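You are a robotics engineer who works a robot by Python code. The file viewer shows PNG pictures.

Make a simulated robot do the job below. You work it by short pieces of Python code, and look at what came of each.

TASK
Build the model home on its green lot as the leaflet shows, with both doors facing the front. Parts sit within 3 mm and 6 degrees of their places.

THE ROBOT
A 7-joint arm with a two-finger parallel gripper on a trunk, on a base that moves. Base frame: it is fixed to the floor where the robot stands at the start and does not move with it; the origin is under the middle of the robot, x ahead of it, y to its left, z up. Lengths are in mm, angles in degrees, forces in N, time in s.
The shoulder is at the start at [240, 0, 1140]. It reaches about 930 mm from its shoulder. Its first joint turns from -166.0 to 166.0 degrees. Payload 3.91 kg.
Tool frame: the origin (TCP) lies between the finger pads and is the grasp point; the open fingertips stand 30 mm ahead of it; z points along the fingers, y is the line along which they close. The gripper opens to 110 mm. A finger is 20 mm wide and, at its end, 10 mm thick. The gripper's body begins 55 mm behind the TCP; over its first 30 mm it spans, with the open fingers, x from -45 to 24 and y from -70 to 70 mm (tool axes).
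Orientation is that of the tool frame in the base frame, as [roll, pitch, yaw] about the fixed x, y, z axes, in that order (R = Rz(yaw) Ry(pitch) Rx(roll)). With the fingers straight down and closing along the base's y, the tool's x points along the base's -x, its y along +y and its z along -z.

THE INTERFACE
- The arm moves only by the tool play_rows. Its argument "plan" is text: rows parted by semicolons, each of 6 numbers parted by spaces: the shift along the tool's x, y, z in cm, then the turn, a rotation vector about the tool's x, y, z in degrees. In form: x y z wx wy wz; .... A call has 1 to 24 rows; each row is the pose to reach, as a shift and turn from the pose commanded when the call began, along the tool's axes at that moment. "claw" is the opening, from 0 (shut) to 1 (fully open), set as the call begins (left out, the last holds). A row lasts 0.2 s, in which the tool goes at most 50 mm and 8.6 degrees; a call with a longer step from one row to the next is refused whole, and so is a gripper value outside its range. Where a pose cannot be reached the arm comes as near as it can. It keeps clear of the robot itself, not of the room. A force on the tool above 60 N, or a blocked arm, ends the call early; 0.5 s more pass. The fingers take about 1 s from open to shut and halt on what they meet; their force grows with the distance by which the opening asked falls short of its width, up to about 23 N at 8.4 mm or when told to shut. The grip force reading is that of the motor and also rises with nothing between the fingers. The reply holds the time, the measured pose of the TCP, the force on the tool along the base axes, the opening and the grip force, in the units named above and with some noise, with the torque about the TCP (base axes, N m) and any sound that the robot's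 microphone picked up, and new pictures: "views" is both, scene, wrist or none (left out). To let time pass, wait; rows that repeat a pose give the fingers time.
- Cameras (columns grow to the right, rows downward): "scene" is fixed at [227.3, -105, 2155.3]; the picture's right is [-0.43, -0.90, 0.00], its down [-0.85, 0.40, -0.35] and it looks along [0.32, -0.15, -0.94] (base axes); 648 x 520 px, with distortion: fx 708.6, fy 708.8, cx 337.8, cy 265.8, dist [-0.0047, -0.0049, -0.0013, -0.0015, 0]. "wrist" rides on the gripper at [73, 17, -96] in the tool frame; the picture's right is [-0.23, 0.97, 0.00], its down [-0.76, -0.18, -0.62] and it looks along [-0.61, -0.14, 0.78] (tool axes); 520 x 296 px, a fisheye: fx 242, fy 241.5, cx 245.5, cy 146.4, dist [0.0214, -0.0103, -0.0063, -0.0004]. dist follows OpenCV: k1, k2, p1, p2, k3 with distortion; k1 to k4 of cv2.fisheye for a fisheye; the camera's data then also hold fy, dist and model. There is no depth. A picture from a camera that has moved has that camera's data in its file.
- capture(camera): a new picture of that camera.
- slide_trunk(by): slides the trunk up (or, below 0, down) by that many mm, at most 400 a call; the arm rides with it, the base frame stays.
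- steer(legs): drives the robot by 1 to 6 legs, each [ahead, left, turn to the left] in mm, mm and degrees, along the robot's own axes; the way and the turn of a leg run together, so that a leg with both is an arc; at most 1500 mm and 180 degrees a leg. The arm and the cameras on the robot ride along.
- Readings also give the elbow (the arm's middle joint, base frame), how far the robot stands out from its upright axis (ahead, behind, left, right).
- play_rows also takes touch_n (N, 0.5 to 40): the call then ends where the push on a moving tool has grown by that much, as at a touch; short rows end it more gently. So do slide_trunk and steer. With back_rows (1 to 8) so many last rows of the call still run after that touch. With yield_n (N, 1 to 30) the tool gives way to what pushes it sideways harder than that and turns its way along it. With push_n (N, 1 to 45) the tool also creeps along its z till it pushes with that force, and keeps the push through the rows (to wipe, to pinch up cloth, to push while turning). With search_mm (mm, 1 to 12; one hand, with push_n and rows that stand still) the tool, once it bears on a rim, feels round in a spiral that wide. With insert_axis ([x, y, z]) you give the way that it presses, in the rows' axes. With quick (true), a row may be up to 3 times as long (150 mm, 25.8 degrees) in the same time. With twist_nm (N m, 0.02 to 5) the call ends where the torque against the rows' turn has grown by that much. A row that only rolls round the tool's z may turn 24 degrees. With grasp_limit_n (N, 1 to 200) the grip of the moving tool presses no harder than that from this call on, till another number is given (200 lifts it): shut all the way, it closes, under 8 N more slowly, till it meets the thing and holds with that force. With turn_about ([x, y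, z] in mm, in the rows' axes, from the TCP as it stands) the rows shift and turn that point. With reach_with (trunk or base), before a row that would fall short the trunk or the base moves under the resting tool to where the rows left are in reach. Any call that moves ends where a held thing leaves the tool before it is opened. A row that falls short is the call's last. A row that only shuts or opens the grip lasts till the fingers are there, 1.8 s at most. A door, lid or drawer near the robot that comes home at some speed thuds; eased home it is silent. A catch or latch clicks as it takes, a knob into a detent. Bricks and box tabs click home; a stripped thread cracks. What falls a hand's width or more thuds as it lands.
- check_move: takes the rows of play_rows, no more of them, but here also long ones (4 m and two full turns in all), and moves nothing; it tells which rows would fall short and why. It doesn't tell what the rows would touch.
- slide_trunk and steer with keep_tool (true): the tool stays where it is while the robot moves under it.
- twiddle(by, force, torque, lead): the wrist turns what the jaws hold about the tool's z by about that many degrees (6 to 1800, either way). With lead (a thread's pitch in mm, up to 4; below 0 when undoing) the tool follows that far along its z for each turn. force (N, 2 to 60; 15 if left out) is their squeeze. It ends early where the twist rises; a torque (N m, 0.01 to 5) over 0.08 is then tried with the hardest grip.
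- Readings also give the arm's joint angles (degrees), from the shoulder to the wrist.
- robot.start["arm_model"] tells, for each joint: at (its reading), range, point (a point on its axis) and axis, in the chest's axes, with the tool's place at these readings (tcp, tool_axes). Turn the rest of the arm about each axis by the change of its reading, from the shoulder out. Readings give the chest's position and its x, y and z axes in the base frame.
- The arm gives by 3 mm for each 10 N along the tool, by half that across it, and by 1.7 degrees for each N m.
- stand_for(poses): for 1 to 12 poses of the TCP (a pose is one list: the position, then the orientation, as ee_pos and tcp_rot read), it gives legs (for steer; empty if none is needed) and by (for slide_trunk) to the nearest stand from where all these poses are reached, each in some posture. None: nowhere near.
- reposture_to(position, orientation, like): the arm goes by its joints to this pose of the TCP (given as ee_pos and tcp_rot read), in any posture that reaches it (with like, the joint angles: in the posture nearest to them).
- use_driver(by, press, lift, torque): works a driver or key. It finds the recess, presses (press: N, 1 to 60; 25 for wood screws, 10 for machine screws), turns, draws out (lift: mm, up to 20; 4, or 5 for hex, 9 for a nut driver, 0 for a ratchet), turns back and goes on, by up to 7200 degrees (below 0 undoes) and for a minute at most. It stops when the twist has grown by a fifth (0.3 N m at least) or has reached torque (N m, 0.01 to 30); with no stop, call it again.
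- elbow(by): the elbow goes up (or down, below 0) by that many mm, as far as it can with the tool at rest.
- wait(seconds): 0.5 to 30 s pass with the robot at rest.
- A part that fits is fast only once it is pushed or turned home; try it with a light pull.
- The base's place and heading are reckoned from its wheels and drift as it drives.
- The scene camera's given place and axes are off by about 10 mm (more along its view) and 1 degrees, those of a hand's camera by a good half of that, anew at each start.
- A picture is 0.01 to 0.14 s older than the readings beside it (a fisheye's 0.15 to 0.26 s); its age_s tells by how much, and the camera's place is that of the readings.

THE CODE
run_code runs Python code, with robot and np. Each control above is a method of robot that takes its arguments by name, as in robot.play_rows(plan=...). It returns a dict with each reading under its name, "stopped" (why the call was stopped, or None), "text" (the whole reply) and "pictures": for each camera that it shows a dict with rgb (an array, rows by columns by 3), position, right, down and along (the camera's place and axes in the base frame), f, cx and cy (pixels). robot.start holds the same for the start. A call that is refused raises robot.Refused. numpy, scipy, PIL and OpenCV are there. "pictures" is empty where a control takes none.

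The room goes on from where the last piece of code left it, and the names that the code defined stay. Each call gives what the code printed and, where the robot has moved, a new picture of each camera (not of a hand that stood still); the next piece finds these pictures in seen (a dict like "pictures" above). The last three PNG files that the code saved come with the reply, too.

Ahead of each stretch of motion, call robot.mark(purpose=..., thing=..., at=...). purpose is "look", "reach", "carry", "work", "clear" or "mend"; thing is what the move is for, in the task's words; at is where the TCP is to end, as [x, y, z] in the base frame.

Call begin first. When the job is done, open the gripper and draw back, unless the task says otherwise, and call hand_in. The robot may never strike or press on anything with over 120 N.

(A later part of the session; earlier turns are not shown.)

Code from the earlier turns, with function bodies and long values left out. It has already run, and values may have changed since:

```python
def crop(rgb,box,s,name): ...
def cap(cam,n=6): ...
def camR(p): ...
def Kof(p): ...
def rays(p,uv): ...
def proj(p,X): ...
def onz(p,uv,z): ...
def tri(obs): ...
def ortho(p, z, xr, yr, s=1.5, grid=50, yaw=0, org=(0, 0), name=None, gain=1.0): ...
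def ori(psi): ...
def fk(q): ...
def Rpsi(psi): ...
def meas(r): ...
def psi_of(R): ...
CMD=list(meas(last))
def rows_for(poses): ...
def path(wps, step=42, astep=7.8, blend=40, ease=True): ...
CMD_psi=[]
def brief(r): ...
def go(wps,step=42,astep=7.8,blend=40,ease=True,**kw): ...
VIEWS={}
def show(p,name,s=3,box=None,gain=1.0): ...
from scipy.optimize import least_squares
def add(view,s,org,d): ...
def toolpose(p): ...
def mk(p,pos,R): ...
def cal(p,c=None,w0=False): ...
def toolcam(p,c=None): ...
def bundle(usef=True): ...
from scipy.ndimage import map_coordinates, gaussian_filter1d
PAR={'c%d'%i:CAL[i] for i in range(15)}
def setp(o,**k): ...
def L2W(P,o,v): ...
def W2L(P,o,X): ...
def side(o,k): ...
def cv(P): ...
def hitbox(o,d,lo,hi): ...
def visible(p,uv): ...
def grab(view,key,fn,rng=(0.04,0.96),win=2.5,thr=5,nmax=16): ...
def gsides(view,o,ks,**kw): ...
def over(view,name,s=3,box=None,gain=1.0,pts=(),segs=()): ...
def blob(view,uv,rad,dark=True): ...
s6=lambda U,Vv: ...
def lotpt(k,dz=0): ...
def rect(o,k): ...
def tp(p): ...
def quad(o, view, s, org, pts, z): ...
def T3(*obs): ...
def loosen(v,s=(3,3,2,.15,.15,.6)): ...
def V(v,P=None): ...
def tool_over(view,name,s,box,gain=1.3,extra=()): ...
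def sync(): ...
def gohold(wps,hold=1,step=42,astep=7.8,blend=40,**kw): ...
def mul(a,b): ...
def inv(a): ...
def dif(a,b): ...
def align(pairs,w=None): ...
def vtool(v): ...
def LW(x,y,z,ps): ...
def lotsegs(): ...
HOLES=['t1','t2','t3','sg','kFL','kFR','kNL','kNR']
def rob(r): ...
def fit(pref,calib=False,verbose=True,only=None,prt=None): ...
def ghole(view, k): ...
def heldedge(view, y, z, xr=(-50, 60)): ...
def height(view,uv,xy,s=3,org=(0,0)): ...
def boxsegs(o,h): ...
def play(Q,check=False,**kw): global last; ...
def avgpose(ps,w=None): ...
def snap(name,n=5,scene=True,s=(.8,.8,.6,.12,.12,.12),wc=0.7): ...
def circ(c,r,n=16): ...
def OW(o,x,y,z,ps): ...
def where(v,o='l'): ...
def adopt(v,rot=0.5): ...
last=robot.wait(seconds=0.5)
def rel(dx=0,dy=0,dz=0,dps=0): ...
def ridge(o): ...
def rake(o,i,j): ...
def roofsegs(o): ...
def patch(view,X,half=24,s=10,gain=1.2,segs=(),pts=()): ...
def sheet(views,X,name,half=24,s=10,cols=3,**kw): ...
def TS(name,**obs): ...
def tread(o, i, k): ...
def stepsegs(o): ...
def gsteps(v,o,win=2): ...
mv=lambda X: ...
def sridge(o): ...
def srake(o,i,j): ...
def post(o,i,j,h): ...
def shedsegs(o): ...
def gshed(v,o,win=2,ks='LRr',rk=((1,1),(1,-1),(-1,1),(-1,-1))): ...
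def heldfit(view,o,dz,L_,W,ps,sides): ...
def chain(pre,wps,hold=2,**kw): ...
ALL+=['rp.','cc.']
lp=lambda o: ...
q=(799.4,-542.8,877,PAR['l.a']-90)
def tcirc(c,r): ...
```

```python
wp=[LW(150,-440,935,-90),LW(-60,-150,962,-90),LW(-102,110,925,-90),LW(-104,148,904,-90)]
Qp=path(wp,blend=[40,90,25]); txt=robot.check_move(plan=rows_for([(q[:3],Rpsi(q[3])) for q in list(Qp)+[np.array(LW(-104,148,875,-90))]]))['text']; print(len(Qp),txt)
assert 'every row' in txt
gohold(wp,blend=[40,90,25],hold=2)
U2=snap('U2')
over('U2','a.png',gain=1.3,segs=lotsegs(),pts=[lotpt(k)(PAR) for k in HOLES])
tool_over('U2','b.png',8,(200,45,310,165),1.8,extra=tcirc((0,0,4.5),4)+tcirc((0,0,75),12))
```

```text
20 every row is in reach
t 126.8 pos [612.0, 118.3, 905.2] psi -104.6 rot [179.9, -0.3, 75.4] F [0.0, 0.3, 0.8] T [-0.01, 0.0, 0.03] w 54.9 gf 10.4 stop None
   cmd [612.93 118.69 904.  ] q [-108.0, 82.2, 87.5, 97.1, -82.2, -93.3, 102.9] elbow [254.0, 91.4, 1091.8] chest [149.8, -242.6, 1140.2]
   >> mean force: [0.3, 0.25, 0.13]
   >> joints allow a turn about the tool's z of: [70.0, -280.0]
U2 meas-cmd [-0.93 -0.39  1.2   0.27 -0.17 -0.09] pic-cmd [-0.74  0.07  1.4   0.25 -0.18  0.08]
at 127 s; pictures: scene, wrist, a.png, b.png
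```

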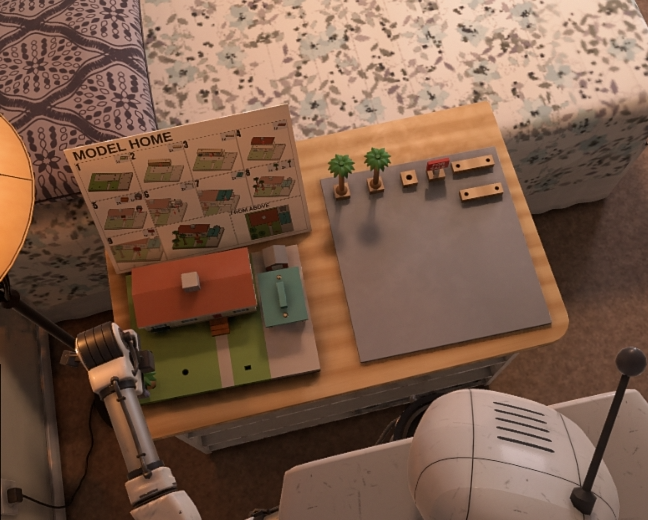

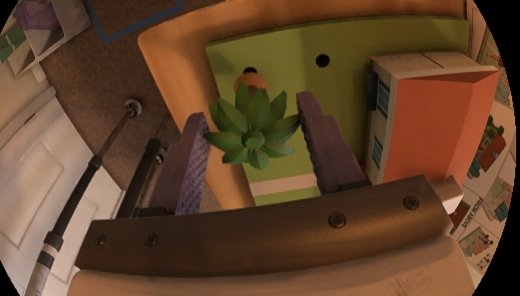

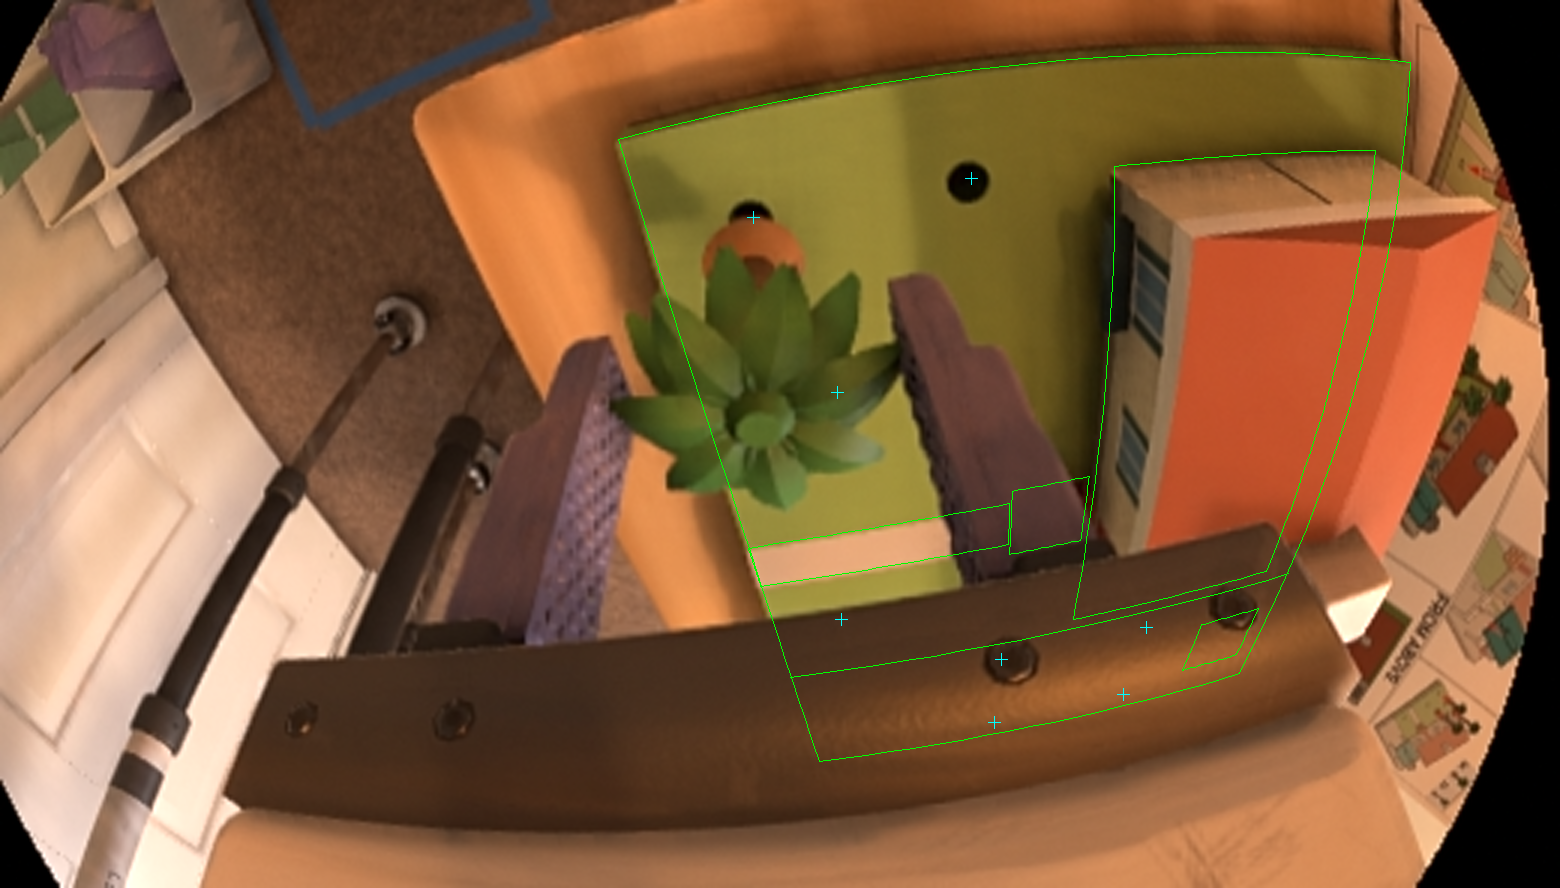

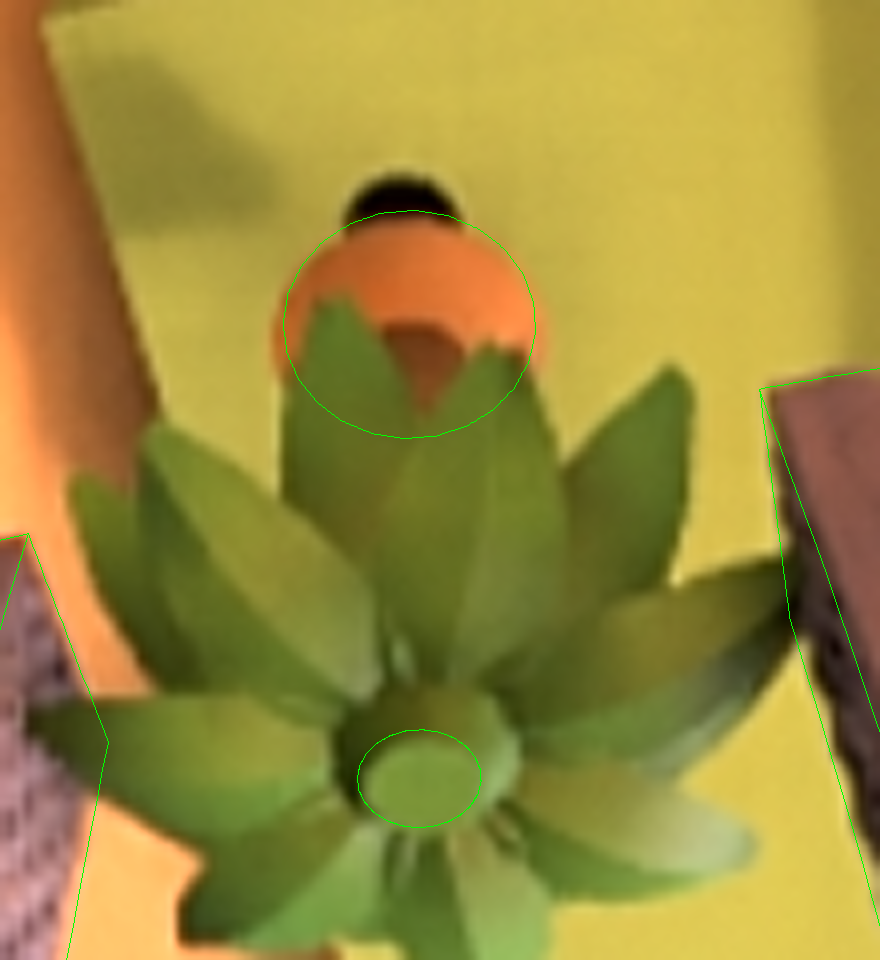

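```python
def fitcirc(p,c,r,angs,win=2.5,fixr=None):
    c=np.array(c,float)
    for it in range(3):
        s=np.arange(-win,win+.01,.05); a=np.radians(angs); Rr,Aa=np.meshgrid(r+s,a)
        uv=proj(p,np.c_[c[0]+(Rr*np.cos(Aa)).ravel(),c[1]+(Rr*np.sin(Aa)).ravel(),np.full(Rr.size,c[2])])
        pr=np.stack([map_coordinates(p['f32'][...,k],[uv[:,1],uv[:,0]],order=1) for k in range(3)],-1).reshape(Rr.shape+(3,))
        g=np.linalg.norm(gaussian_filter1d(pr,8,axis=1,order=1),axis=2); rr=r+s[g.argmax(1)]; P_=np.c_[c[0]+rr*np.cos(a),c[1]+rr*np.sin(a)]
        sol=least_squares(lambda q:np.r_[np.linalg.norm(P_-q[:2],axis=1)-(fixr or q[2]),(q[2]-r)*.01],[c[0],c[1],r],loss='cauchy',f_scale=.2); c[:2]=sol.x[:2]; r=fixr or sol.x[2]; win=max(1,win*.6)
    return c,round(r,2),round(float(np.median(np.abs(sol.fun))),2)
for it in range(2):
    ghole('U2','t3'); gsides('U2','l','N',rng=(.01,.13),thr=3); gsides('U2','l','L',rng=(.02,.3),win=1.5,thr=3)
    for k in 'LR': grab('U2','walk'+k,rect('walk',k),rng=(.05,.7),thr=3,win=2)
    fit(ALL,True,it==1,prt=['v.U2','h.t'])
where('U2')
c,r_,e=fitcirc(V('U2'),lotpt('t2')(PAR),6.3,np.arange(0,150,6)); print('hole',W2L(PAR,'l',c),r_,e)
for v in ('T2','U2'): print(v,'flange in tool',fitcirc(toolcam(VIEWS[v],cv(PAR)),(-2,0,75),13,np.arange(-100,101,6),2),'knob',fitcirc(toolcam(VIEWS[v],cv(PAR)),(0,0,4.5),4,np.arange(0,360,10),1))
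print('holder hole T2',fitcirc(V('T2'),(799.4,-542.8,801.6),6.3,np.arange(0,150,6)),'flange T2',fitcirc(V('T2'),(799.4,-544.8,832.4),13,np.arange(-20,170,6),2))
print('flange R2',fitcirc(V('R2'),(799.4,-543.8,801.6),13,np.arange(-10,160,6),2),'knob',fitcirc(V('R2'),(799.4,-542.8,872),4,np.arange(0,360,10),1))
sheet(['R2','S2','T2'],(799.4,-542.8,801.6),'a.png',half=30,s=8,gain=1.3,segs=circ((799.4,-542.8,801.6),13,24)+circ((799.4,-542.8,801.6),6.3,24))
```

```text
U2 t3 off [-1.33 -0.98] dia 12.7
U2 t3 off [-0.12 -0.16] dia 12.7
h.t3x=-39.89(0.22), h.t3y=148.16(0.21), h.t2x=-103.98(0.23), h.t2y=147.99(0.23), h.t1x=-89.88(0.20), h.t1y=82.13(0.18), v.U2=0.37(0.50), v.U20=1.05(0.40), v.U21=0.27(0.40), v.U22=-0.14(0.41), v.U23=0.03(0.11), v.U24=-0.04(0.11), v.U25=0.03(0.11)
bad: {('Q', 'rk11'): 0.73, ('Q', 'st0N'): 0.69, ('X', 'st1N'): 0.76, ('A2', 'shr'): 0.95, ('J2', 'k2F'): 0.83} rms 0.18 n 387
tcp in l [-103.48  148.28  103.03] z 904.8 psi -89.99 [179.89  -0.25  75.52] vs cmd [ 0.43  0.15  0.83  0.22 -0.17  0.03]
hole [-104.1   147.85    0.  ] 6.36 0.04
T2 flange in tool (array([-1.8 , -0.47, 75.  ]), np.float64(12.96), 0.12) knob (array([-0.69,  0.13,  4.5 ]), np.float64(3.84), 0.11)
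U2 flange in tool (array([-1.91, -0.54, 75.  ]), np.float64(13.0), 0.1) knob (array([-0.88,  0.21,  4.5 ]), np.float64(4.01), 0.14)
holder hole T2 (array([ 798.97, -543.23,  801.6 ]), np.float64(6.39), 0.05) flange T2 (array([ 798.94, -544.04,  832.4 ]), np.float64(12.9), 0.14)
flange R2 (array([ 798.78, -543.81,  801.6 ]), np.float64(13.26), 0.09) knob (array([ 799.23, -542.94,  872.  ]), np.float64(3.83), 0.09)
at 127 s; pictures: a.png
```

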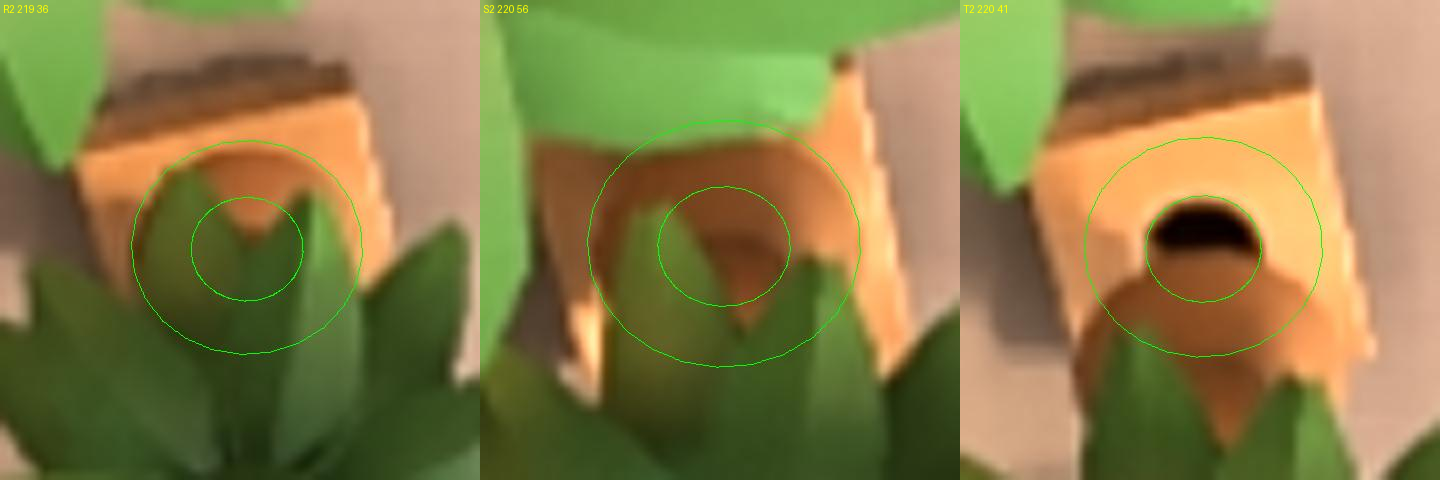

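```python
def shiftrows(d,zs):
    # keep the commanded orientation as it is; shift in the lot's axes, go to the heights zs
    global last
    q=np.array(rel(d[0],d[1])); return [np.r_[q[:2],z,q[3]] for z in zs]
t,R=vtool('U2'); peg=W2L(PAR,'l',t+R.apply([-1.5,-.55,86])); d=np.array([-104.05,147.9])-peg[:2]; print(peg,d)
adopt('U2',rot=0)
r=play(shiftrows(d,(899,893,889,885,881,877,874)),touch_n=3)
V2=snap('V2')
over('V2','a.png',gain=1.3,segs=circ(lotpt('t2')(PAR),13,24),pts=[lotpt('t3')(PAR)])
```

```text
[-103.87  147.16   17.02] [-0.18  0.74]
t 129.1 pos [613.9, 119.7, 877.0] psi -104.5 rot [179.9, -0.3, 75.5] F [0.0, 0.1, 0.5] T [0.02, 0.05, -0.02] w 54.9 gf 11.1 stop stopped in row 7: the force on the tool changed by as much as was asked; the commanded pose now lies on the row's line, as far along as the tool got
   cmd [613.37 119.61 876.61] q [-107.9, 79.8, 89.4, 96.3, -79.6, -91.5, 103.3] elbow [251.2, 91.7, 1078.3] chest [149.8, -242.6, 1140.2]
   >> joints allow a turn about the tool's z of: [70.0, -280.0]
   >> stopped in row 7: the force on the tool changed by as much as was asked; the commanded pose now lies on the row's line, as far along as the tool got
V2 meas-cmd [ 0.53  0.09  0.39  0.27 -0.17  0.01] pic-cmd [-0.18 -0.87 -0.39  0.2  -0.25  0.15]
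at 129 s; pictures: scene, wrist, a.png
```

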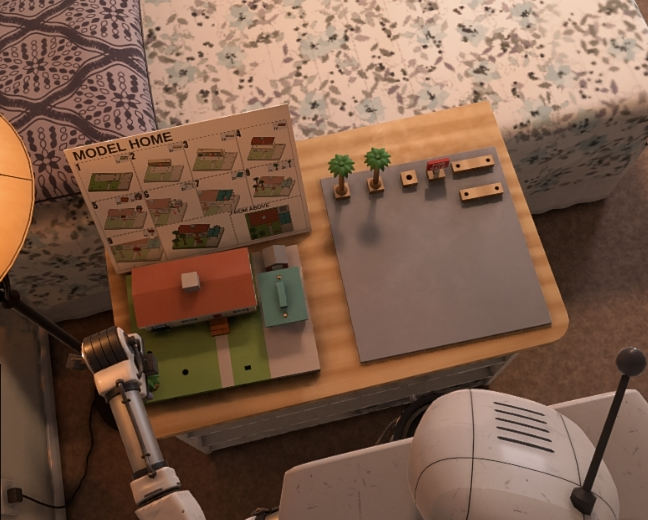

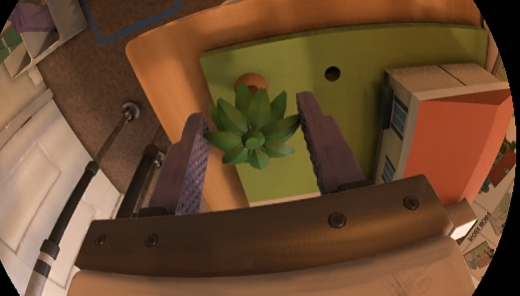

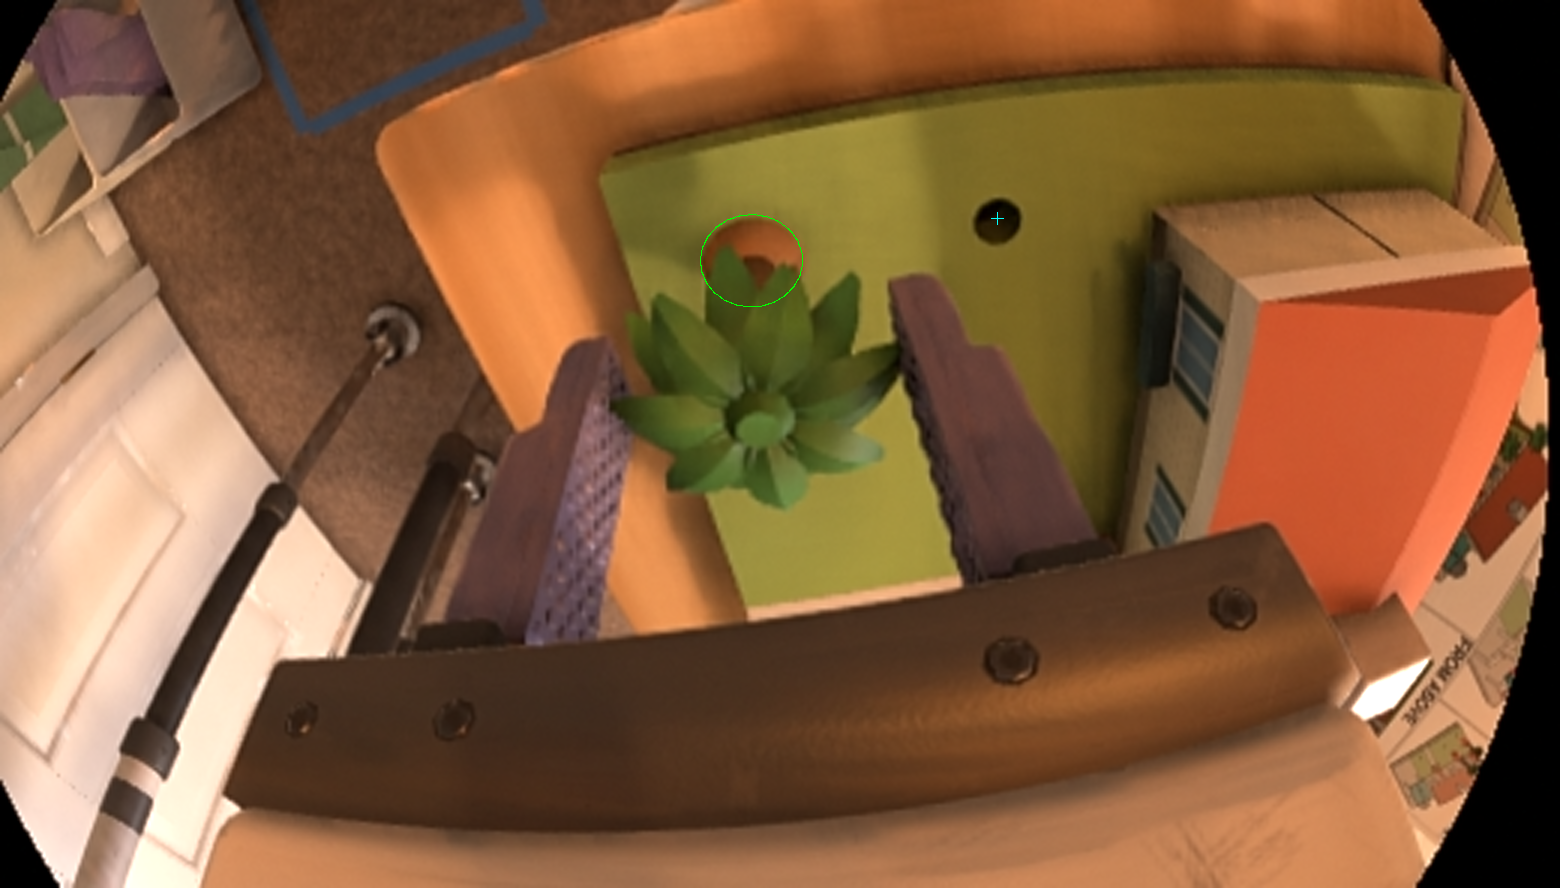

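```python
s_,o_=12,(319,109)
tops=onz(V('SP2'),[(o_[0]+u/s_-.5,o_[1]+v/s_-.5) for u,v in [(268,653),(706,567)]],921.3); print(tops, onz(V('SP2'),(o_[0]+1113/s_-.5,o_[1]+633/s_-.5),872))
print(fitcirc(V('S2'),(816.3,-469,921.3),4,np.arange(120,420,10),1.5))
p1=tops[0]
robot.mark(purpose="clear",thing="short palm",at=list(rel(dz=45)[:3]))
play([rel(dz=.4)],claw=70/110)
robot.mark(purpose="reach",thing="tall palm",at=[p1[0],p1[1],926])
gohold([rel(dz=70),LW(140,-260,972,-68),(p1[0],p1[1],965,PAR['l.a']-65)],blend=[32,50],hold=2)
W2=snap('W2')
print(fitcirc(V('W2'),p1,4,np.arange(0,360,10),1.5),fitcirc(V('W2'),(p1[0],p1[1],801.6),13,np.arange(10,190,6),2))
over('W2','a.png',segs=circ(p1,4)+circ(p1-[0,0,10],28)+circ((p1[0],p1[1],801.6),13)); show(VIEWS['SW2'],'b.png',6,(95,235,335,415),1.4)
```

```text
[[ 835.2  -397.57  921.3 ]
 [ 817.92 -470.65  921.3 ]] [[ 799.56 -542.69  872.  ]]
(array([ 815.64, -471.12,  921.3 ]), np.float64(3.31), 0.13)
t 129.8 pos [614.0, 119.7, 877.0] psi -104.5 rot [179.9, -0.3, 75.5] F [-0.4, 0.8, -0.2] T [0.01, -0.03, -0.01] w 69.7 gf 0.0 stop None
   cmd [613.37 119.61 877.01] q [-107.9, 79.8, 89.4, 96.3, -79.7, -91.5, 103.3] elbow [251.5, 92.2, 1076.0] chest [149.8, -242.5, 1140.2]
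   >> joints allow a turn about the tool's z of: [70.0, -280.0]
t 134.1 pos [834.3, -397.4, 962.4] psi -79.5 rot [179.9, -0.1, 100.5] F [0.1, -0.1, -0.1] T [-0.02, 0.04, -0.02] w 69.7 gf 0.1 stop None
   cmd [ 835.2  -397.57  965.  ] q [-39.3, 87.9, 83.4, 78.6, -86.5, -96.0, 27.5] elbow [583.7, -135.6, 1134.0] chest [150.4, -243.2, 1141.8]
   >> mean force: [0.74, -0.32, -0.29]
   >> joints allow a turn about the tool's z of: [140.0, -200.0]
W2 meas-cmd [-0.9   0.17 -2.6   0.12 -0.08 -0.01] pic-cmd [-0.99  0.42 -1.11  0.   -0.1   0.14]
(array([ 835.4 , -397.05,  921.3 ]), np.float64(3.83), 0.09) (array([ 835.32, -397.56,  801.6 ]), np.float64(13.04), 0.06)
at 134 s; pictures: scene, wrist, a.png, b.png
```

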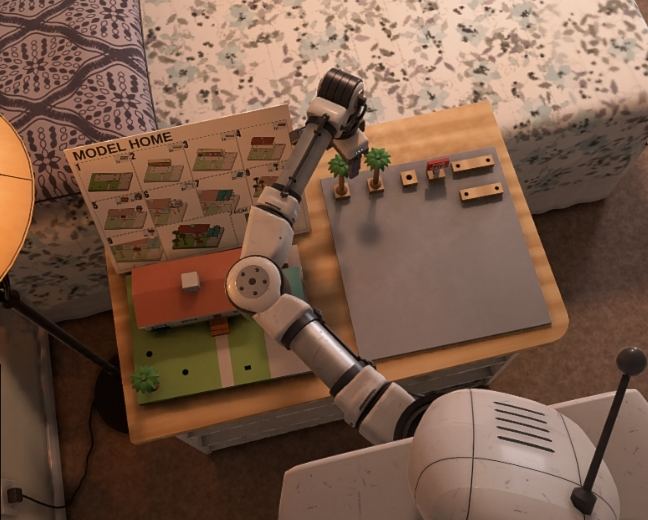

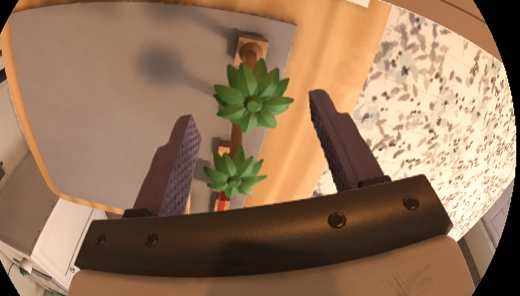

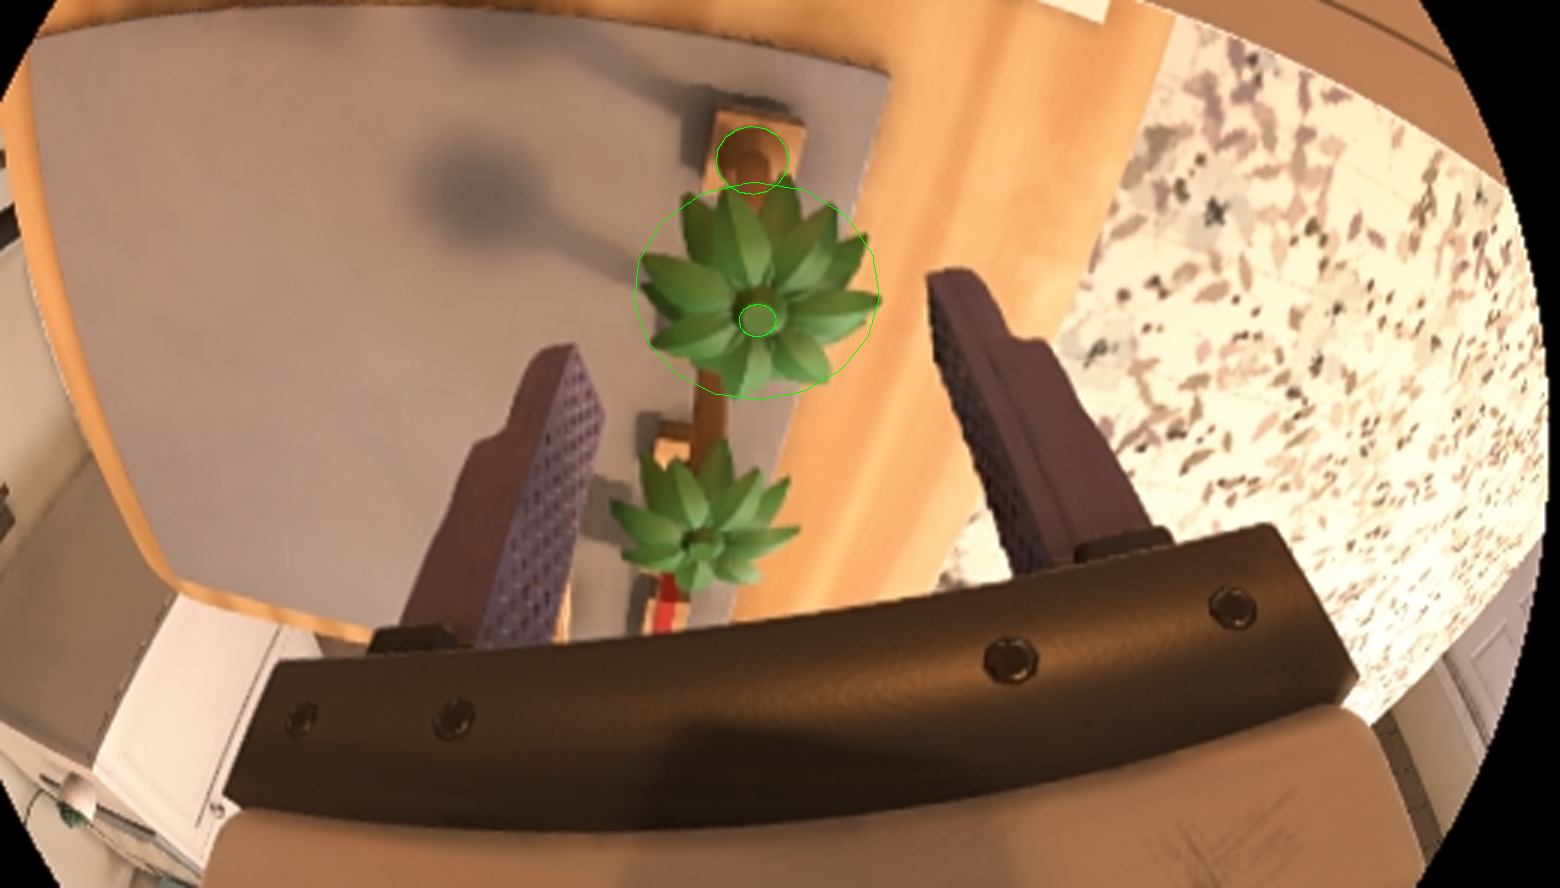

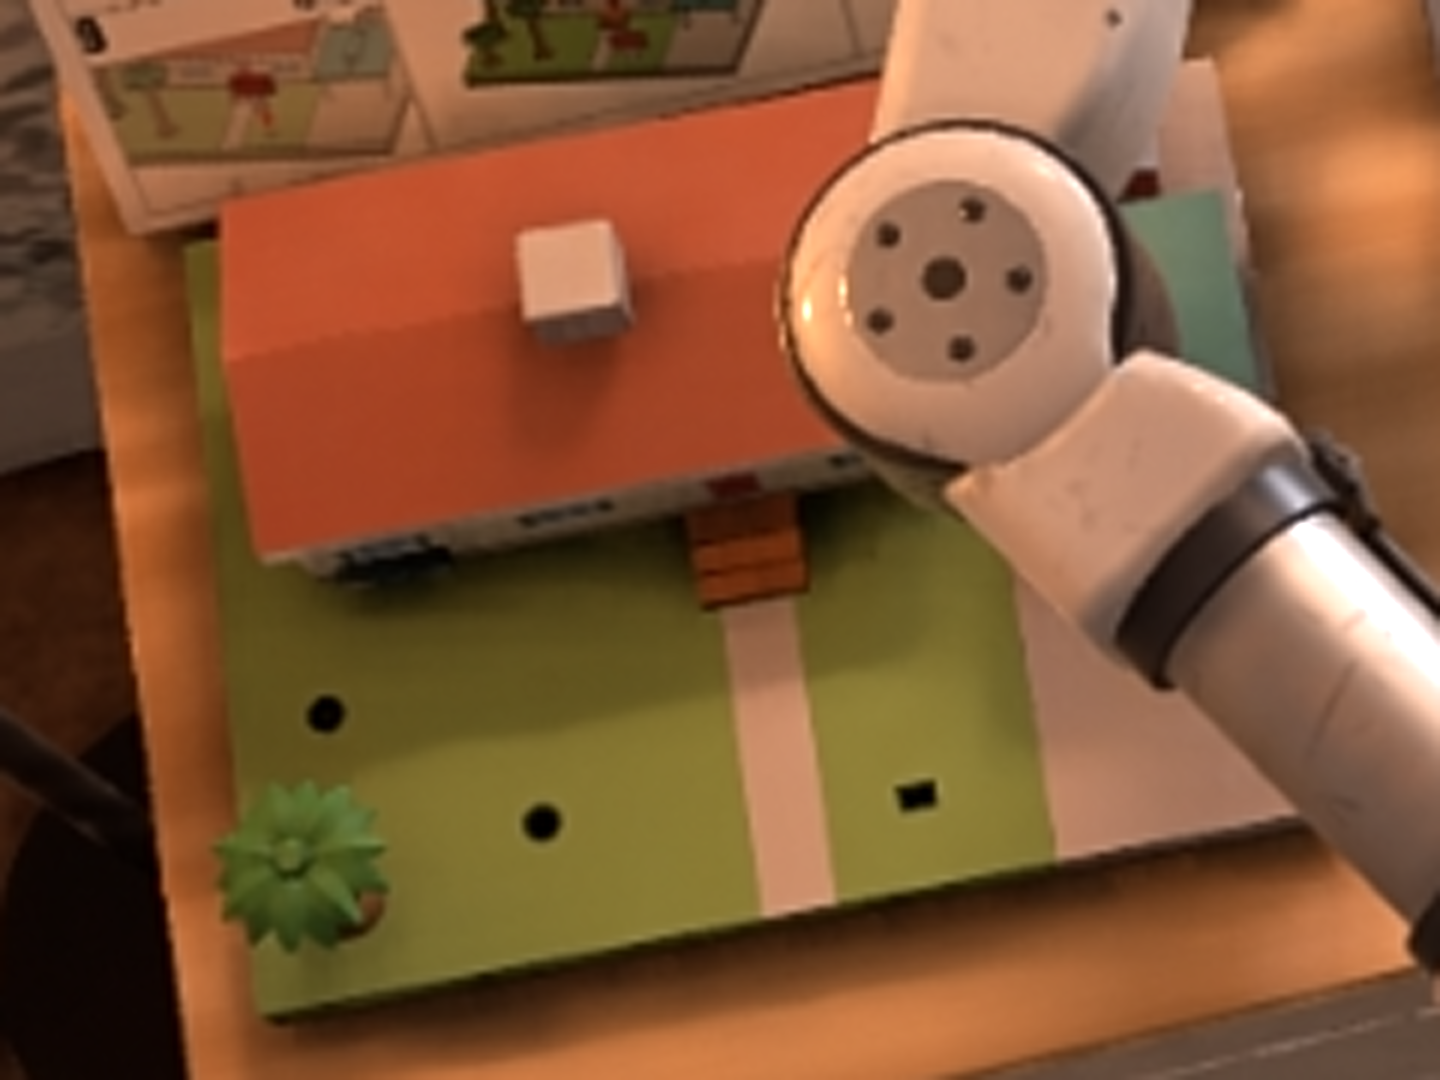

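```python
adopt('W2')
q=(835.4,-397.2,926,PAR['l.a']-65)
go([q],step=16,claw=64/110)
play([q],claw=0,grasp_limit_n=12)
X2=snap('X2')
if 52<last['gripper_width']<57:
    robot.mark(purpose="carry",thing="tall palm",at=list(LW(-40,148,926,0)[:3]))
    Qp=chain([rel(dz=6),rel(dz=16)],[rel(dz=50),LW(150,-290,1010,-65),LW(-50,-130,1014,-65),LW(-43,115,972,-65),LW(-40,148,953,-65)],blend=[15,40,70,25]); print(len(Qp))
    play(Qp)
    Y2=snap('Y2')
    for v in ('X2','Y2'): print(v,'flange in tool',fitcirc(toolcam(VIEWS[v],cv(PAR)),(-.5,0,124.4),13,np.arange(-100,101,6),2.5),'knob',fitcirc(toolcam(VIEWS[v],cv(PAR)),(0,0,4.7),4,np.arange(0,360,10),1))
    over('Y2','a.png',gain=1.3,segs=lotsegs(),pts=[lotpt(k)(PAR) for k in HOLES])
    tool_over('Y2','b.png',8,(200,35,310,165),1.8,extra=tcirc((0,0,4.5),4)+tcirc((0,0,124.4),13))
```

```text
t 135.4 pos [836.3, -397.6, 926.9] psi -79.5 rot [179.8, -0.1, 100.5] F [0.0, -0.5, 0.3] T [-0.01, 0.01, -0.01] w 63.8 gf 0.1 stop None
   cmd [ 835.4 -397.2  926. ] q [-39.3, 84.7, 85.1, 78.5, -83.7, -93.7, 27.8] elbow [584.9, -137.4, 1113.9] chest [150.4, -243.2, 1141.8]
   >> joints allow a turn about the tool's z of: [140.0, -200.0]
t 136.5 pos [836.3, -397.7, 926.9] psi -79.5 rot [179.8, -0.1, 100.5] F [-0.5, 0.0, 0.1] T [0.01, 0.0, -0.01] w 54.3 gf 10.0 stop None
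   cmd [ 835.4 -397.2  926. ] q [-39.3, 84.7, 85.1, 78.5, -83.7, -93.7, 27.8] elbow [584.9, -137.4, 1113.9] chest [150.4, -243.2, 1141.8]
   >> mean force: [0.02, 0.01, -0.02]
   >> joints allow a turn about the tool's z of: [140.0, -200.0]
X2 meas-cmd [ 0.9  -0.5   0.9   0.13 -0.18 -0.01] pic-cmd [ 1.33 -1.73  0.13 -0.11 -0.18  0.06]
22
t 141.0 pos [675.1, 101.9, 954.6] psi -79.5 rot [179.8, -0.1, 100.5] F [1.2, -0.4, -0.5] T [0.01, 0.0, 0.01] w 54.3 gf 10.1 stop None
   cmd [674.76 102.69 953.  ] q [-97.9, 87.9, 85.0, 88.8, -87.7, -94.7, 75.8] elbow [315.2, 90.3, 1130.0] chest [151.2, -242.6, 1139.6]
   >> mean force: [0.04, -0.41, -0.15]
   >> joints allow a turn about the tool's z of: [90.0, -250.0]
Y2 meas-cmd [ 0.34 -0.79  1.6   0.13 -0.18 -0.01] pic-cmd [ 1.23 -0.25  1.43  0.05 -0.15  0.06]
X2 flange in tool (array([  0.19,  -1.05, 124.4 ]), np.float64(12.94), 0.06) knob (array([0.21, 0.18, 4.7 ]), np.float64(3.98), 0.17)
Y2 flange in tool (array([ -0.21,  -1.26, 124.4 ]), np.float64(13.2), 0.07) knob (array([0.28, 0.16, 4.7 ]), np.float64(3.91), 0.11)
at 141 s; pictures: scene, wrist, a.png, b.png
```

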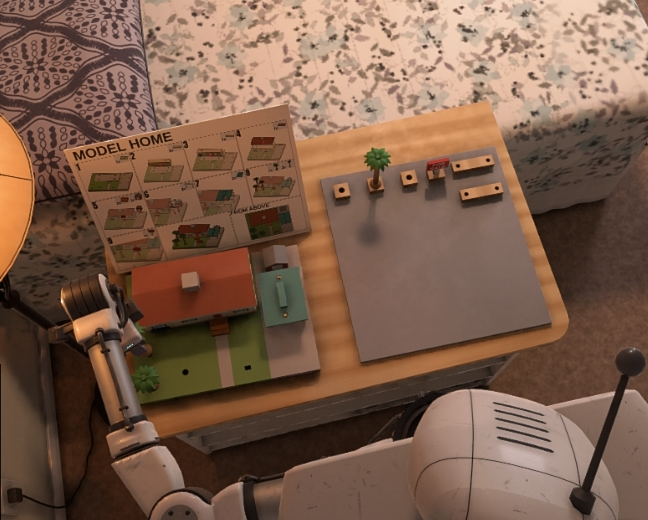

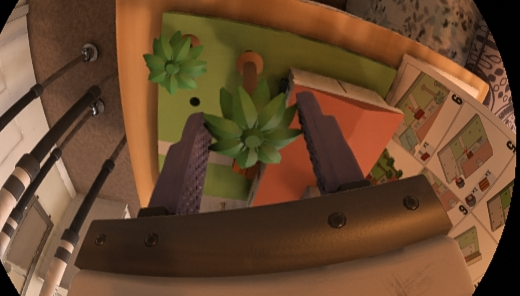

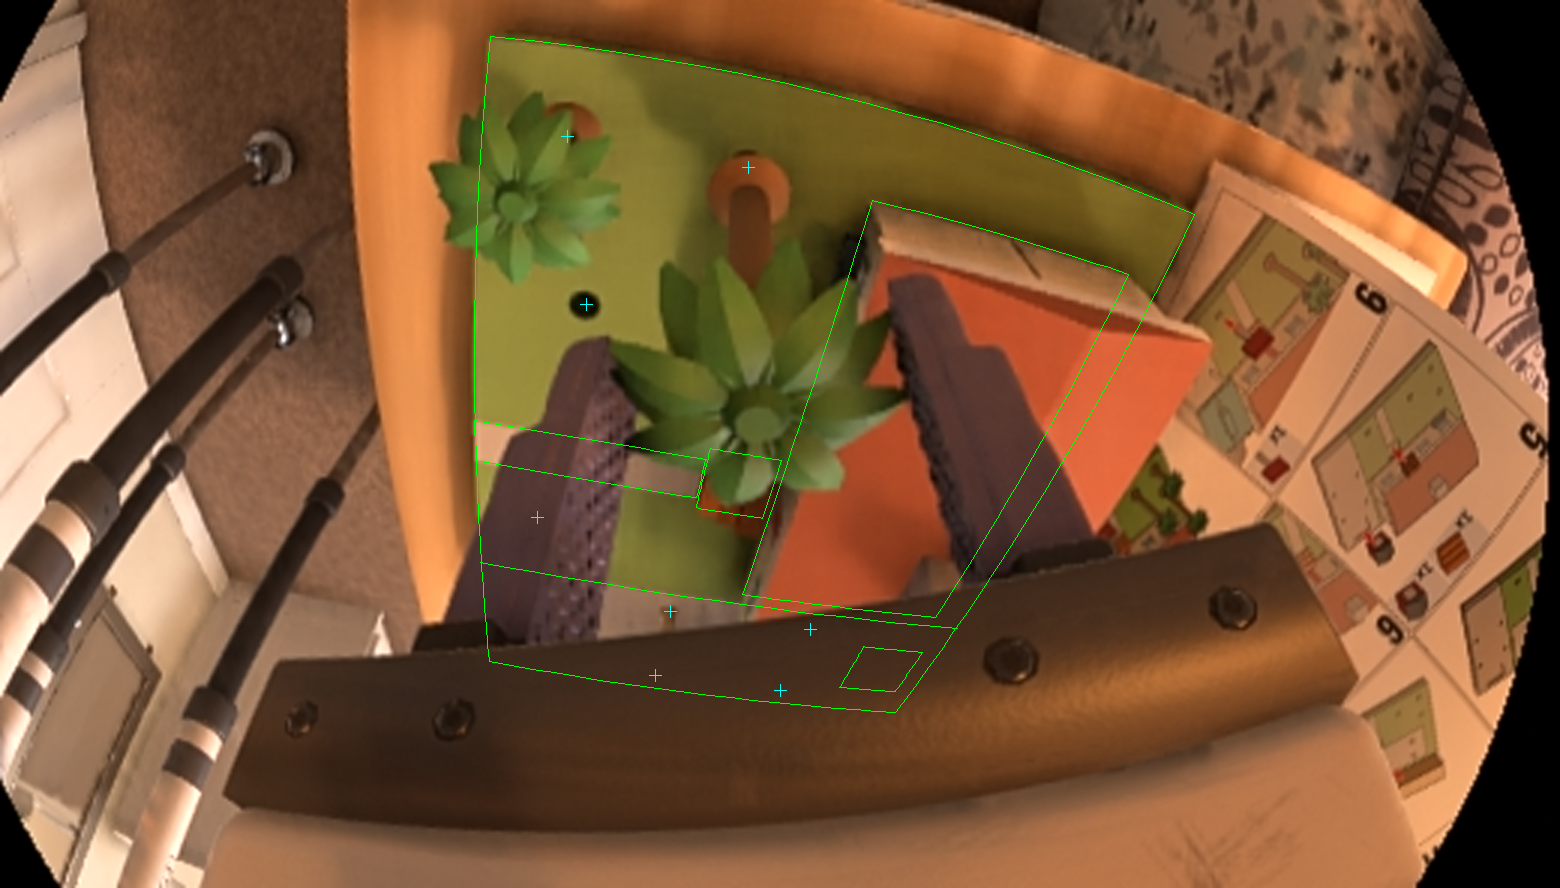

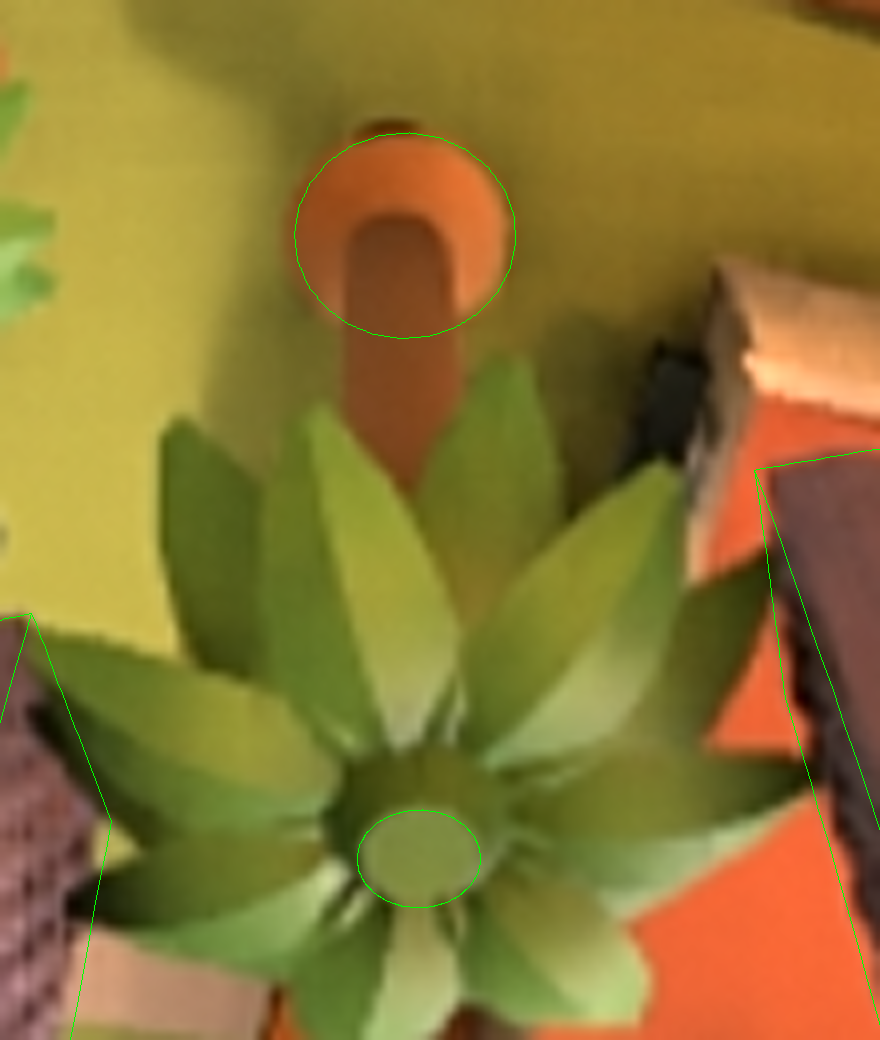

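```python
for it in range(2):
    ghole('Y2','t1'); gsides('Y2','l','N',rng=[(.01,.05),(.25,.42)],thr=3); gsides('Y2','l','L',rng=(.02,.25),win=1,thr=3)
    grab('Y2','drvL',rect('drv','L'),rng=(.26,.45),thr=2,win=2); gsides('Y2','rp','F',rng=(.03,.45),win=2)
    fit(ALL,True,it==1,prt=['v.Y2'])
where('Y2')
t,R=vtool('Y2'); peg=W2L(PAR,'l',t+R.apply([0.2,-1.3,136])); d=np.array([-39.95,148.1])-peg[:2]; print(peg,d)
assert np.abs(d).max()<2.5
adopt('Y2',rot=0)
r=play(shiftrows(d,(949,943,938.5,934.5,930.5,926.5,923.5)),touch_n=3)
Z3=snap('Z3')
over('Z3','a.png',gain=1.3,segs=circ(lotpt('t3')(PAR),13,24),pts=[lotpt('t1')(PAR)])
```

```text
Y2 t1 off [-0.74 -0.31] dia 12.4
Y2 t1 off [-0.14 -0.13] dia 12.4
v.Y2=-0.13(0.47), v.Y20=0.50(0.45), v.Y21=0.17(0.42), v.Y22=0.05(0.36), v.Y23=-0.05(0.10), v.Y24=-0.01(0.10), v.Y25=-0.00(0.11)
bad: {('Q', 'rk11'): 0.73, ('Q', 'st0N'): 0.69, ('X', 'st1N'): 0.76, ('A2', 'shr'): 0.95, ('J2', 'k2F'): 0.83} rms 0.18 n 392
tcp in l [-38.84 148.08 152.37] z 954.2 psi -64.99 [179.86   0.   100.52] vs cmd [ 1.09 -0.22  1.17  0.02 -0.14  0.02]
[-39.8  147.85  16.37] [-0.15  0.25]
t 143.2 pos [675.7, 103.1, 925.7] psi -79.5 rot [179.8, -0.1, 100.5] F [-1.6, 0.3, 0.6] T [0.0, -0.01, 0.01] w 54.3 gf 10.2 stop stopped in row 7: the force on the tool changed by as much as was asked; the commanded pose now lies on the row's line, as far along as the tool got
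   cmd [675.76 102.75 925.58] q [-97.9, 85.5, 86.6, 88.7, -85.4, -93.2, 76.1] elbow [313.2, 88.1, 1113.7] chest [151.1, -242.6, 1139.5]
   >> joints allow a turn about the tool's z of: [90.0, -250.0]
   >> stopped in row 7: the force on the tool changed by as much as was asked; the commanded pose now lies on the row's line, as far along as the tool got
Z3 meas-cmd [-0.06  0.35  0.12  0.13 -0.18 -0.01] pic-cmd [-1.02 -0.79 -0.11 -0.06 -0.04  0.1 ]
at 143 s; pictures: scene, wrist, a.png
```

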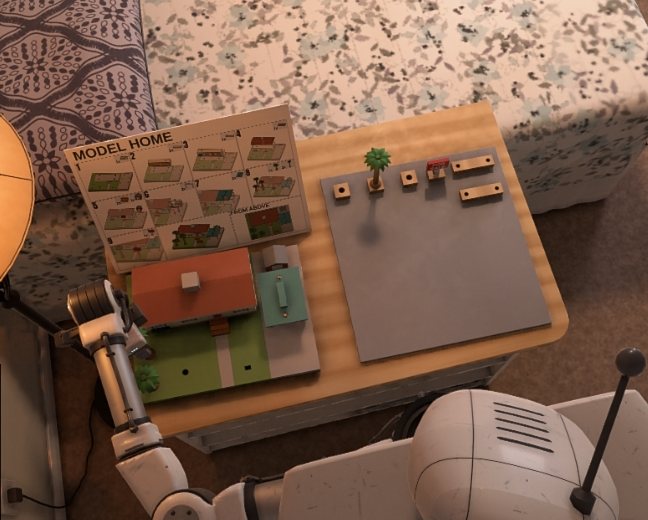

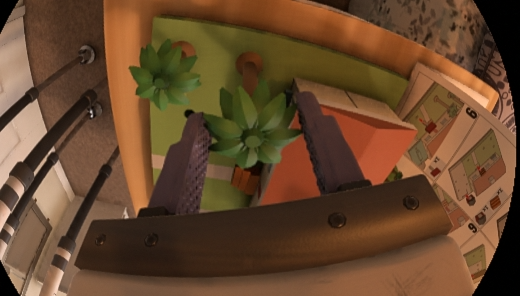

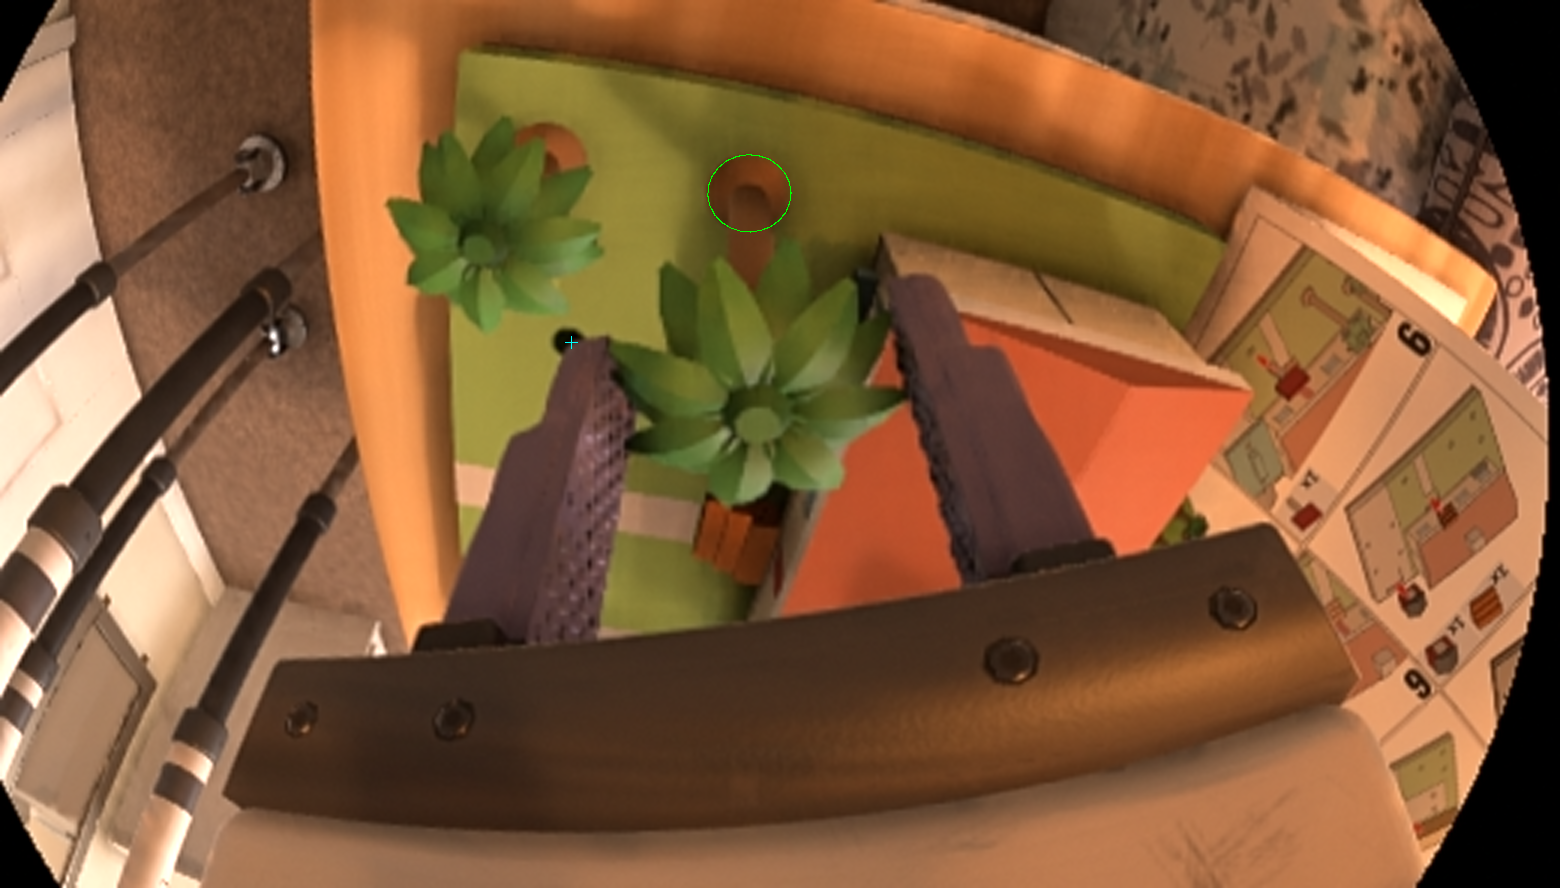

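```python
snap('AA')
show(VIEWS['SAA'],'a.png',2,(0,0,648,520),1.3)
show(VIEWS['SAA'],'b.png',6,(95,235,335,415),1.4)
print(W2L(PAR,'l',CMD[0]), W2L(PAR,'l',(817,-470.3,921.3)), W2L(PAR,'l',(786.5,-603.5,850)), CMD_psi)
```

```text
AA meas-cmd [-0.06  0.35  0.12  0.13 -0.18 -0.01] pic-cmd [-1.02 -0.79 -0.11 -0.06 -0.04  0.1 ]
[-38.98 148.34 123.78] [ 241.12 -371.16  119.5 ] [ 244.92 -507.75   48.2 ] [np.float64(-79.49430734306078)]
at 143 s; pictures: a.png, b.png
```

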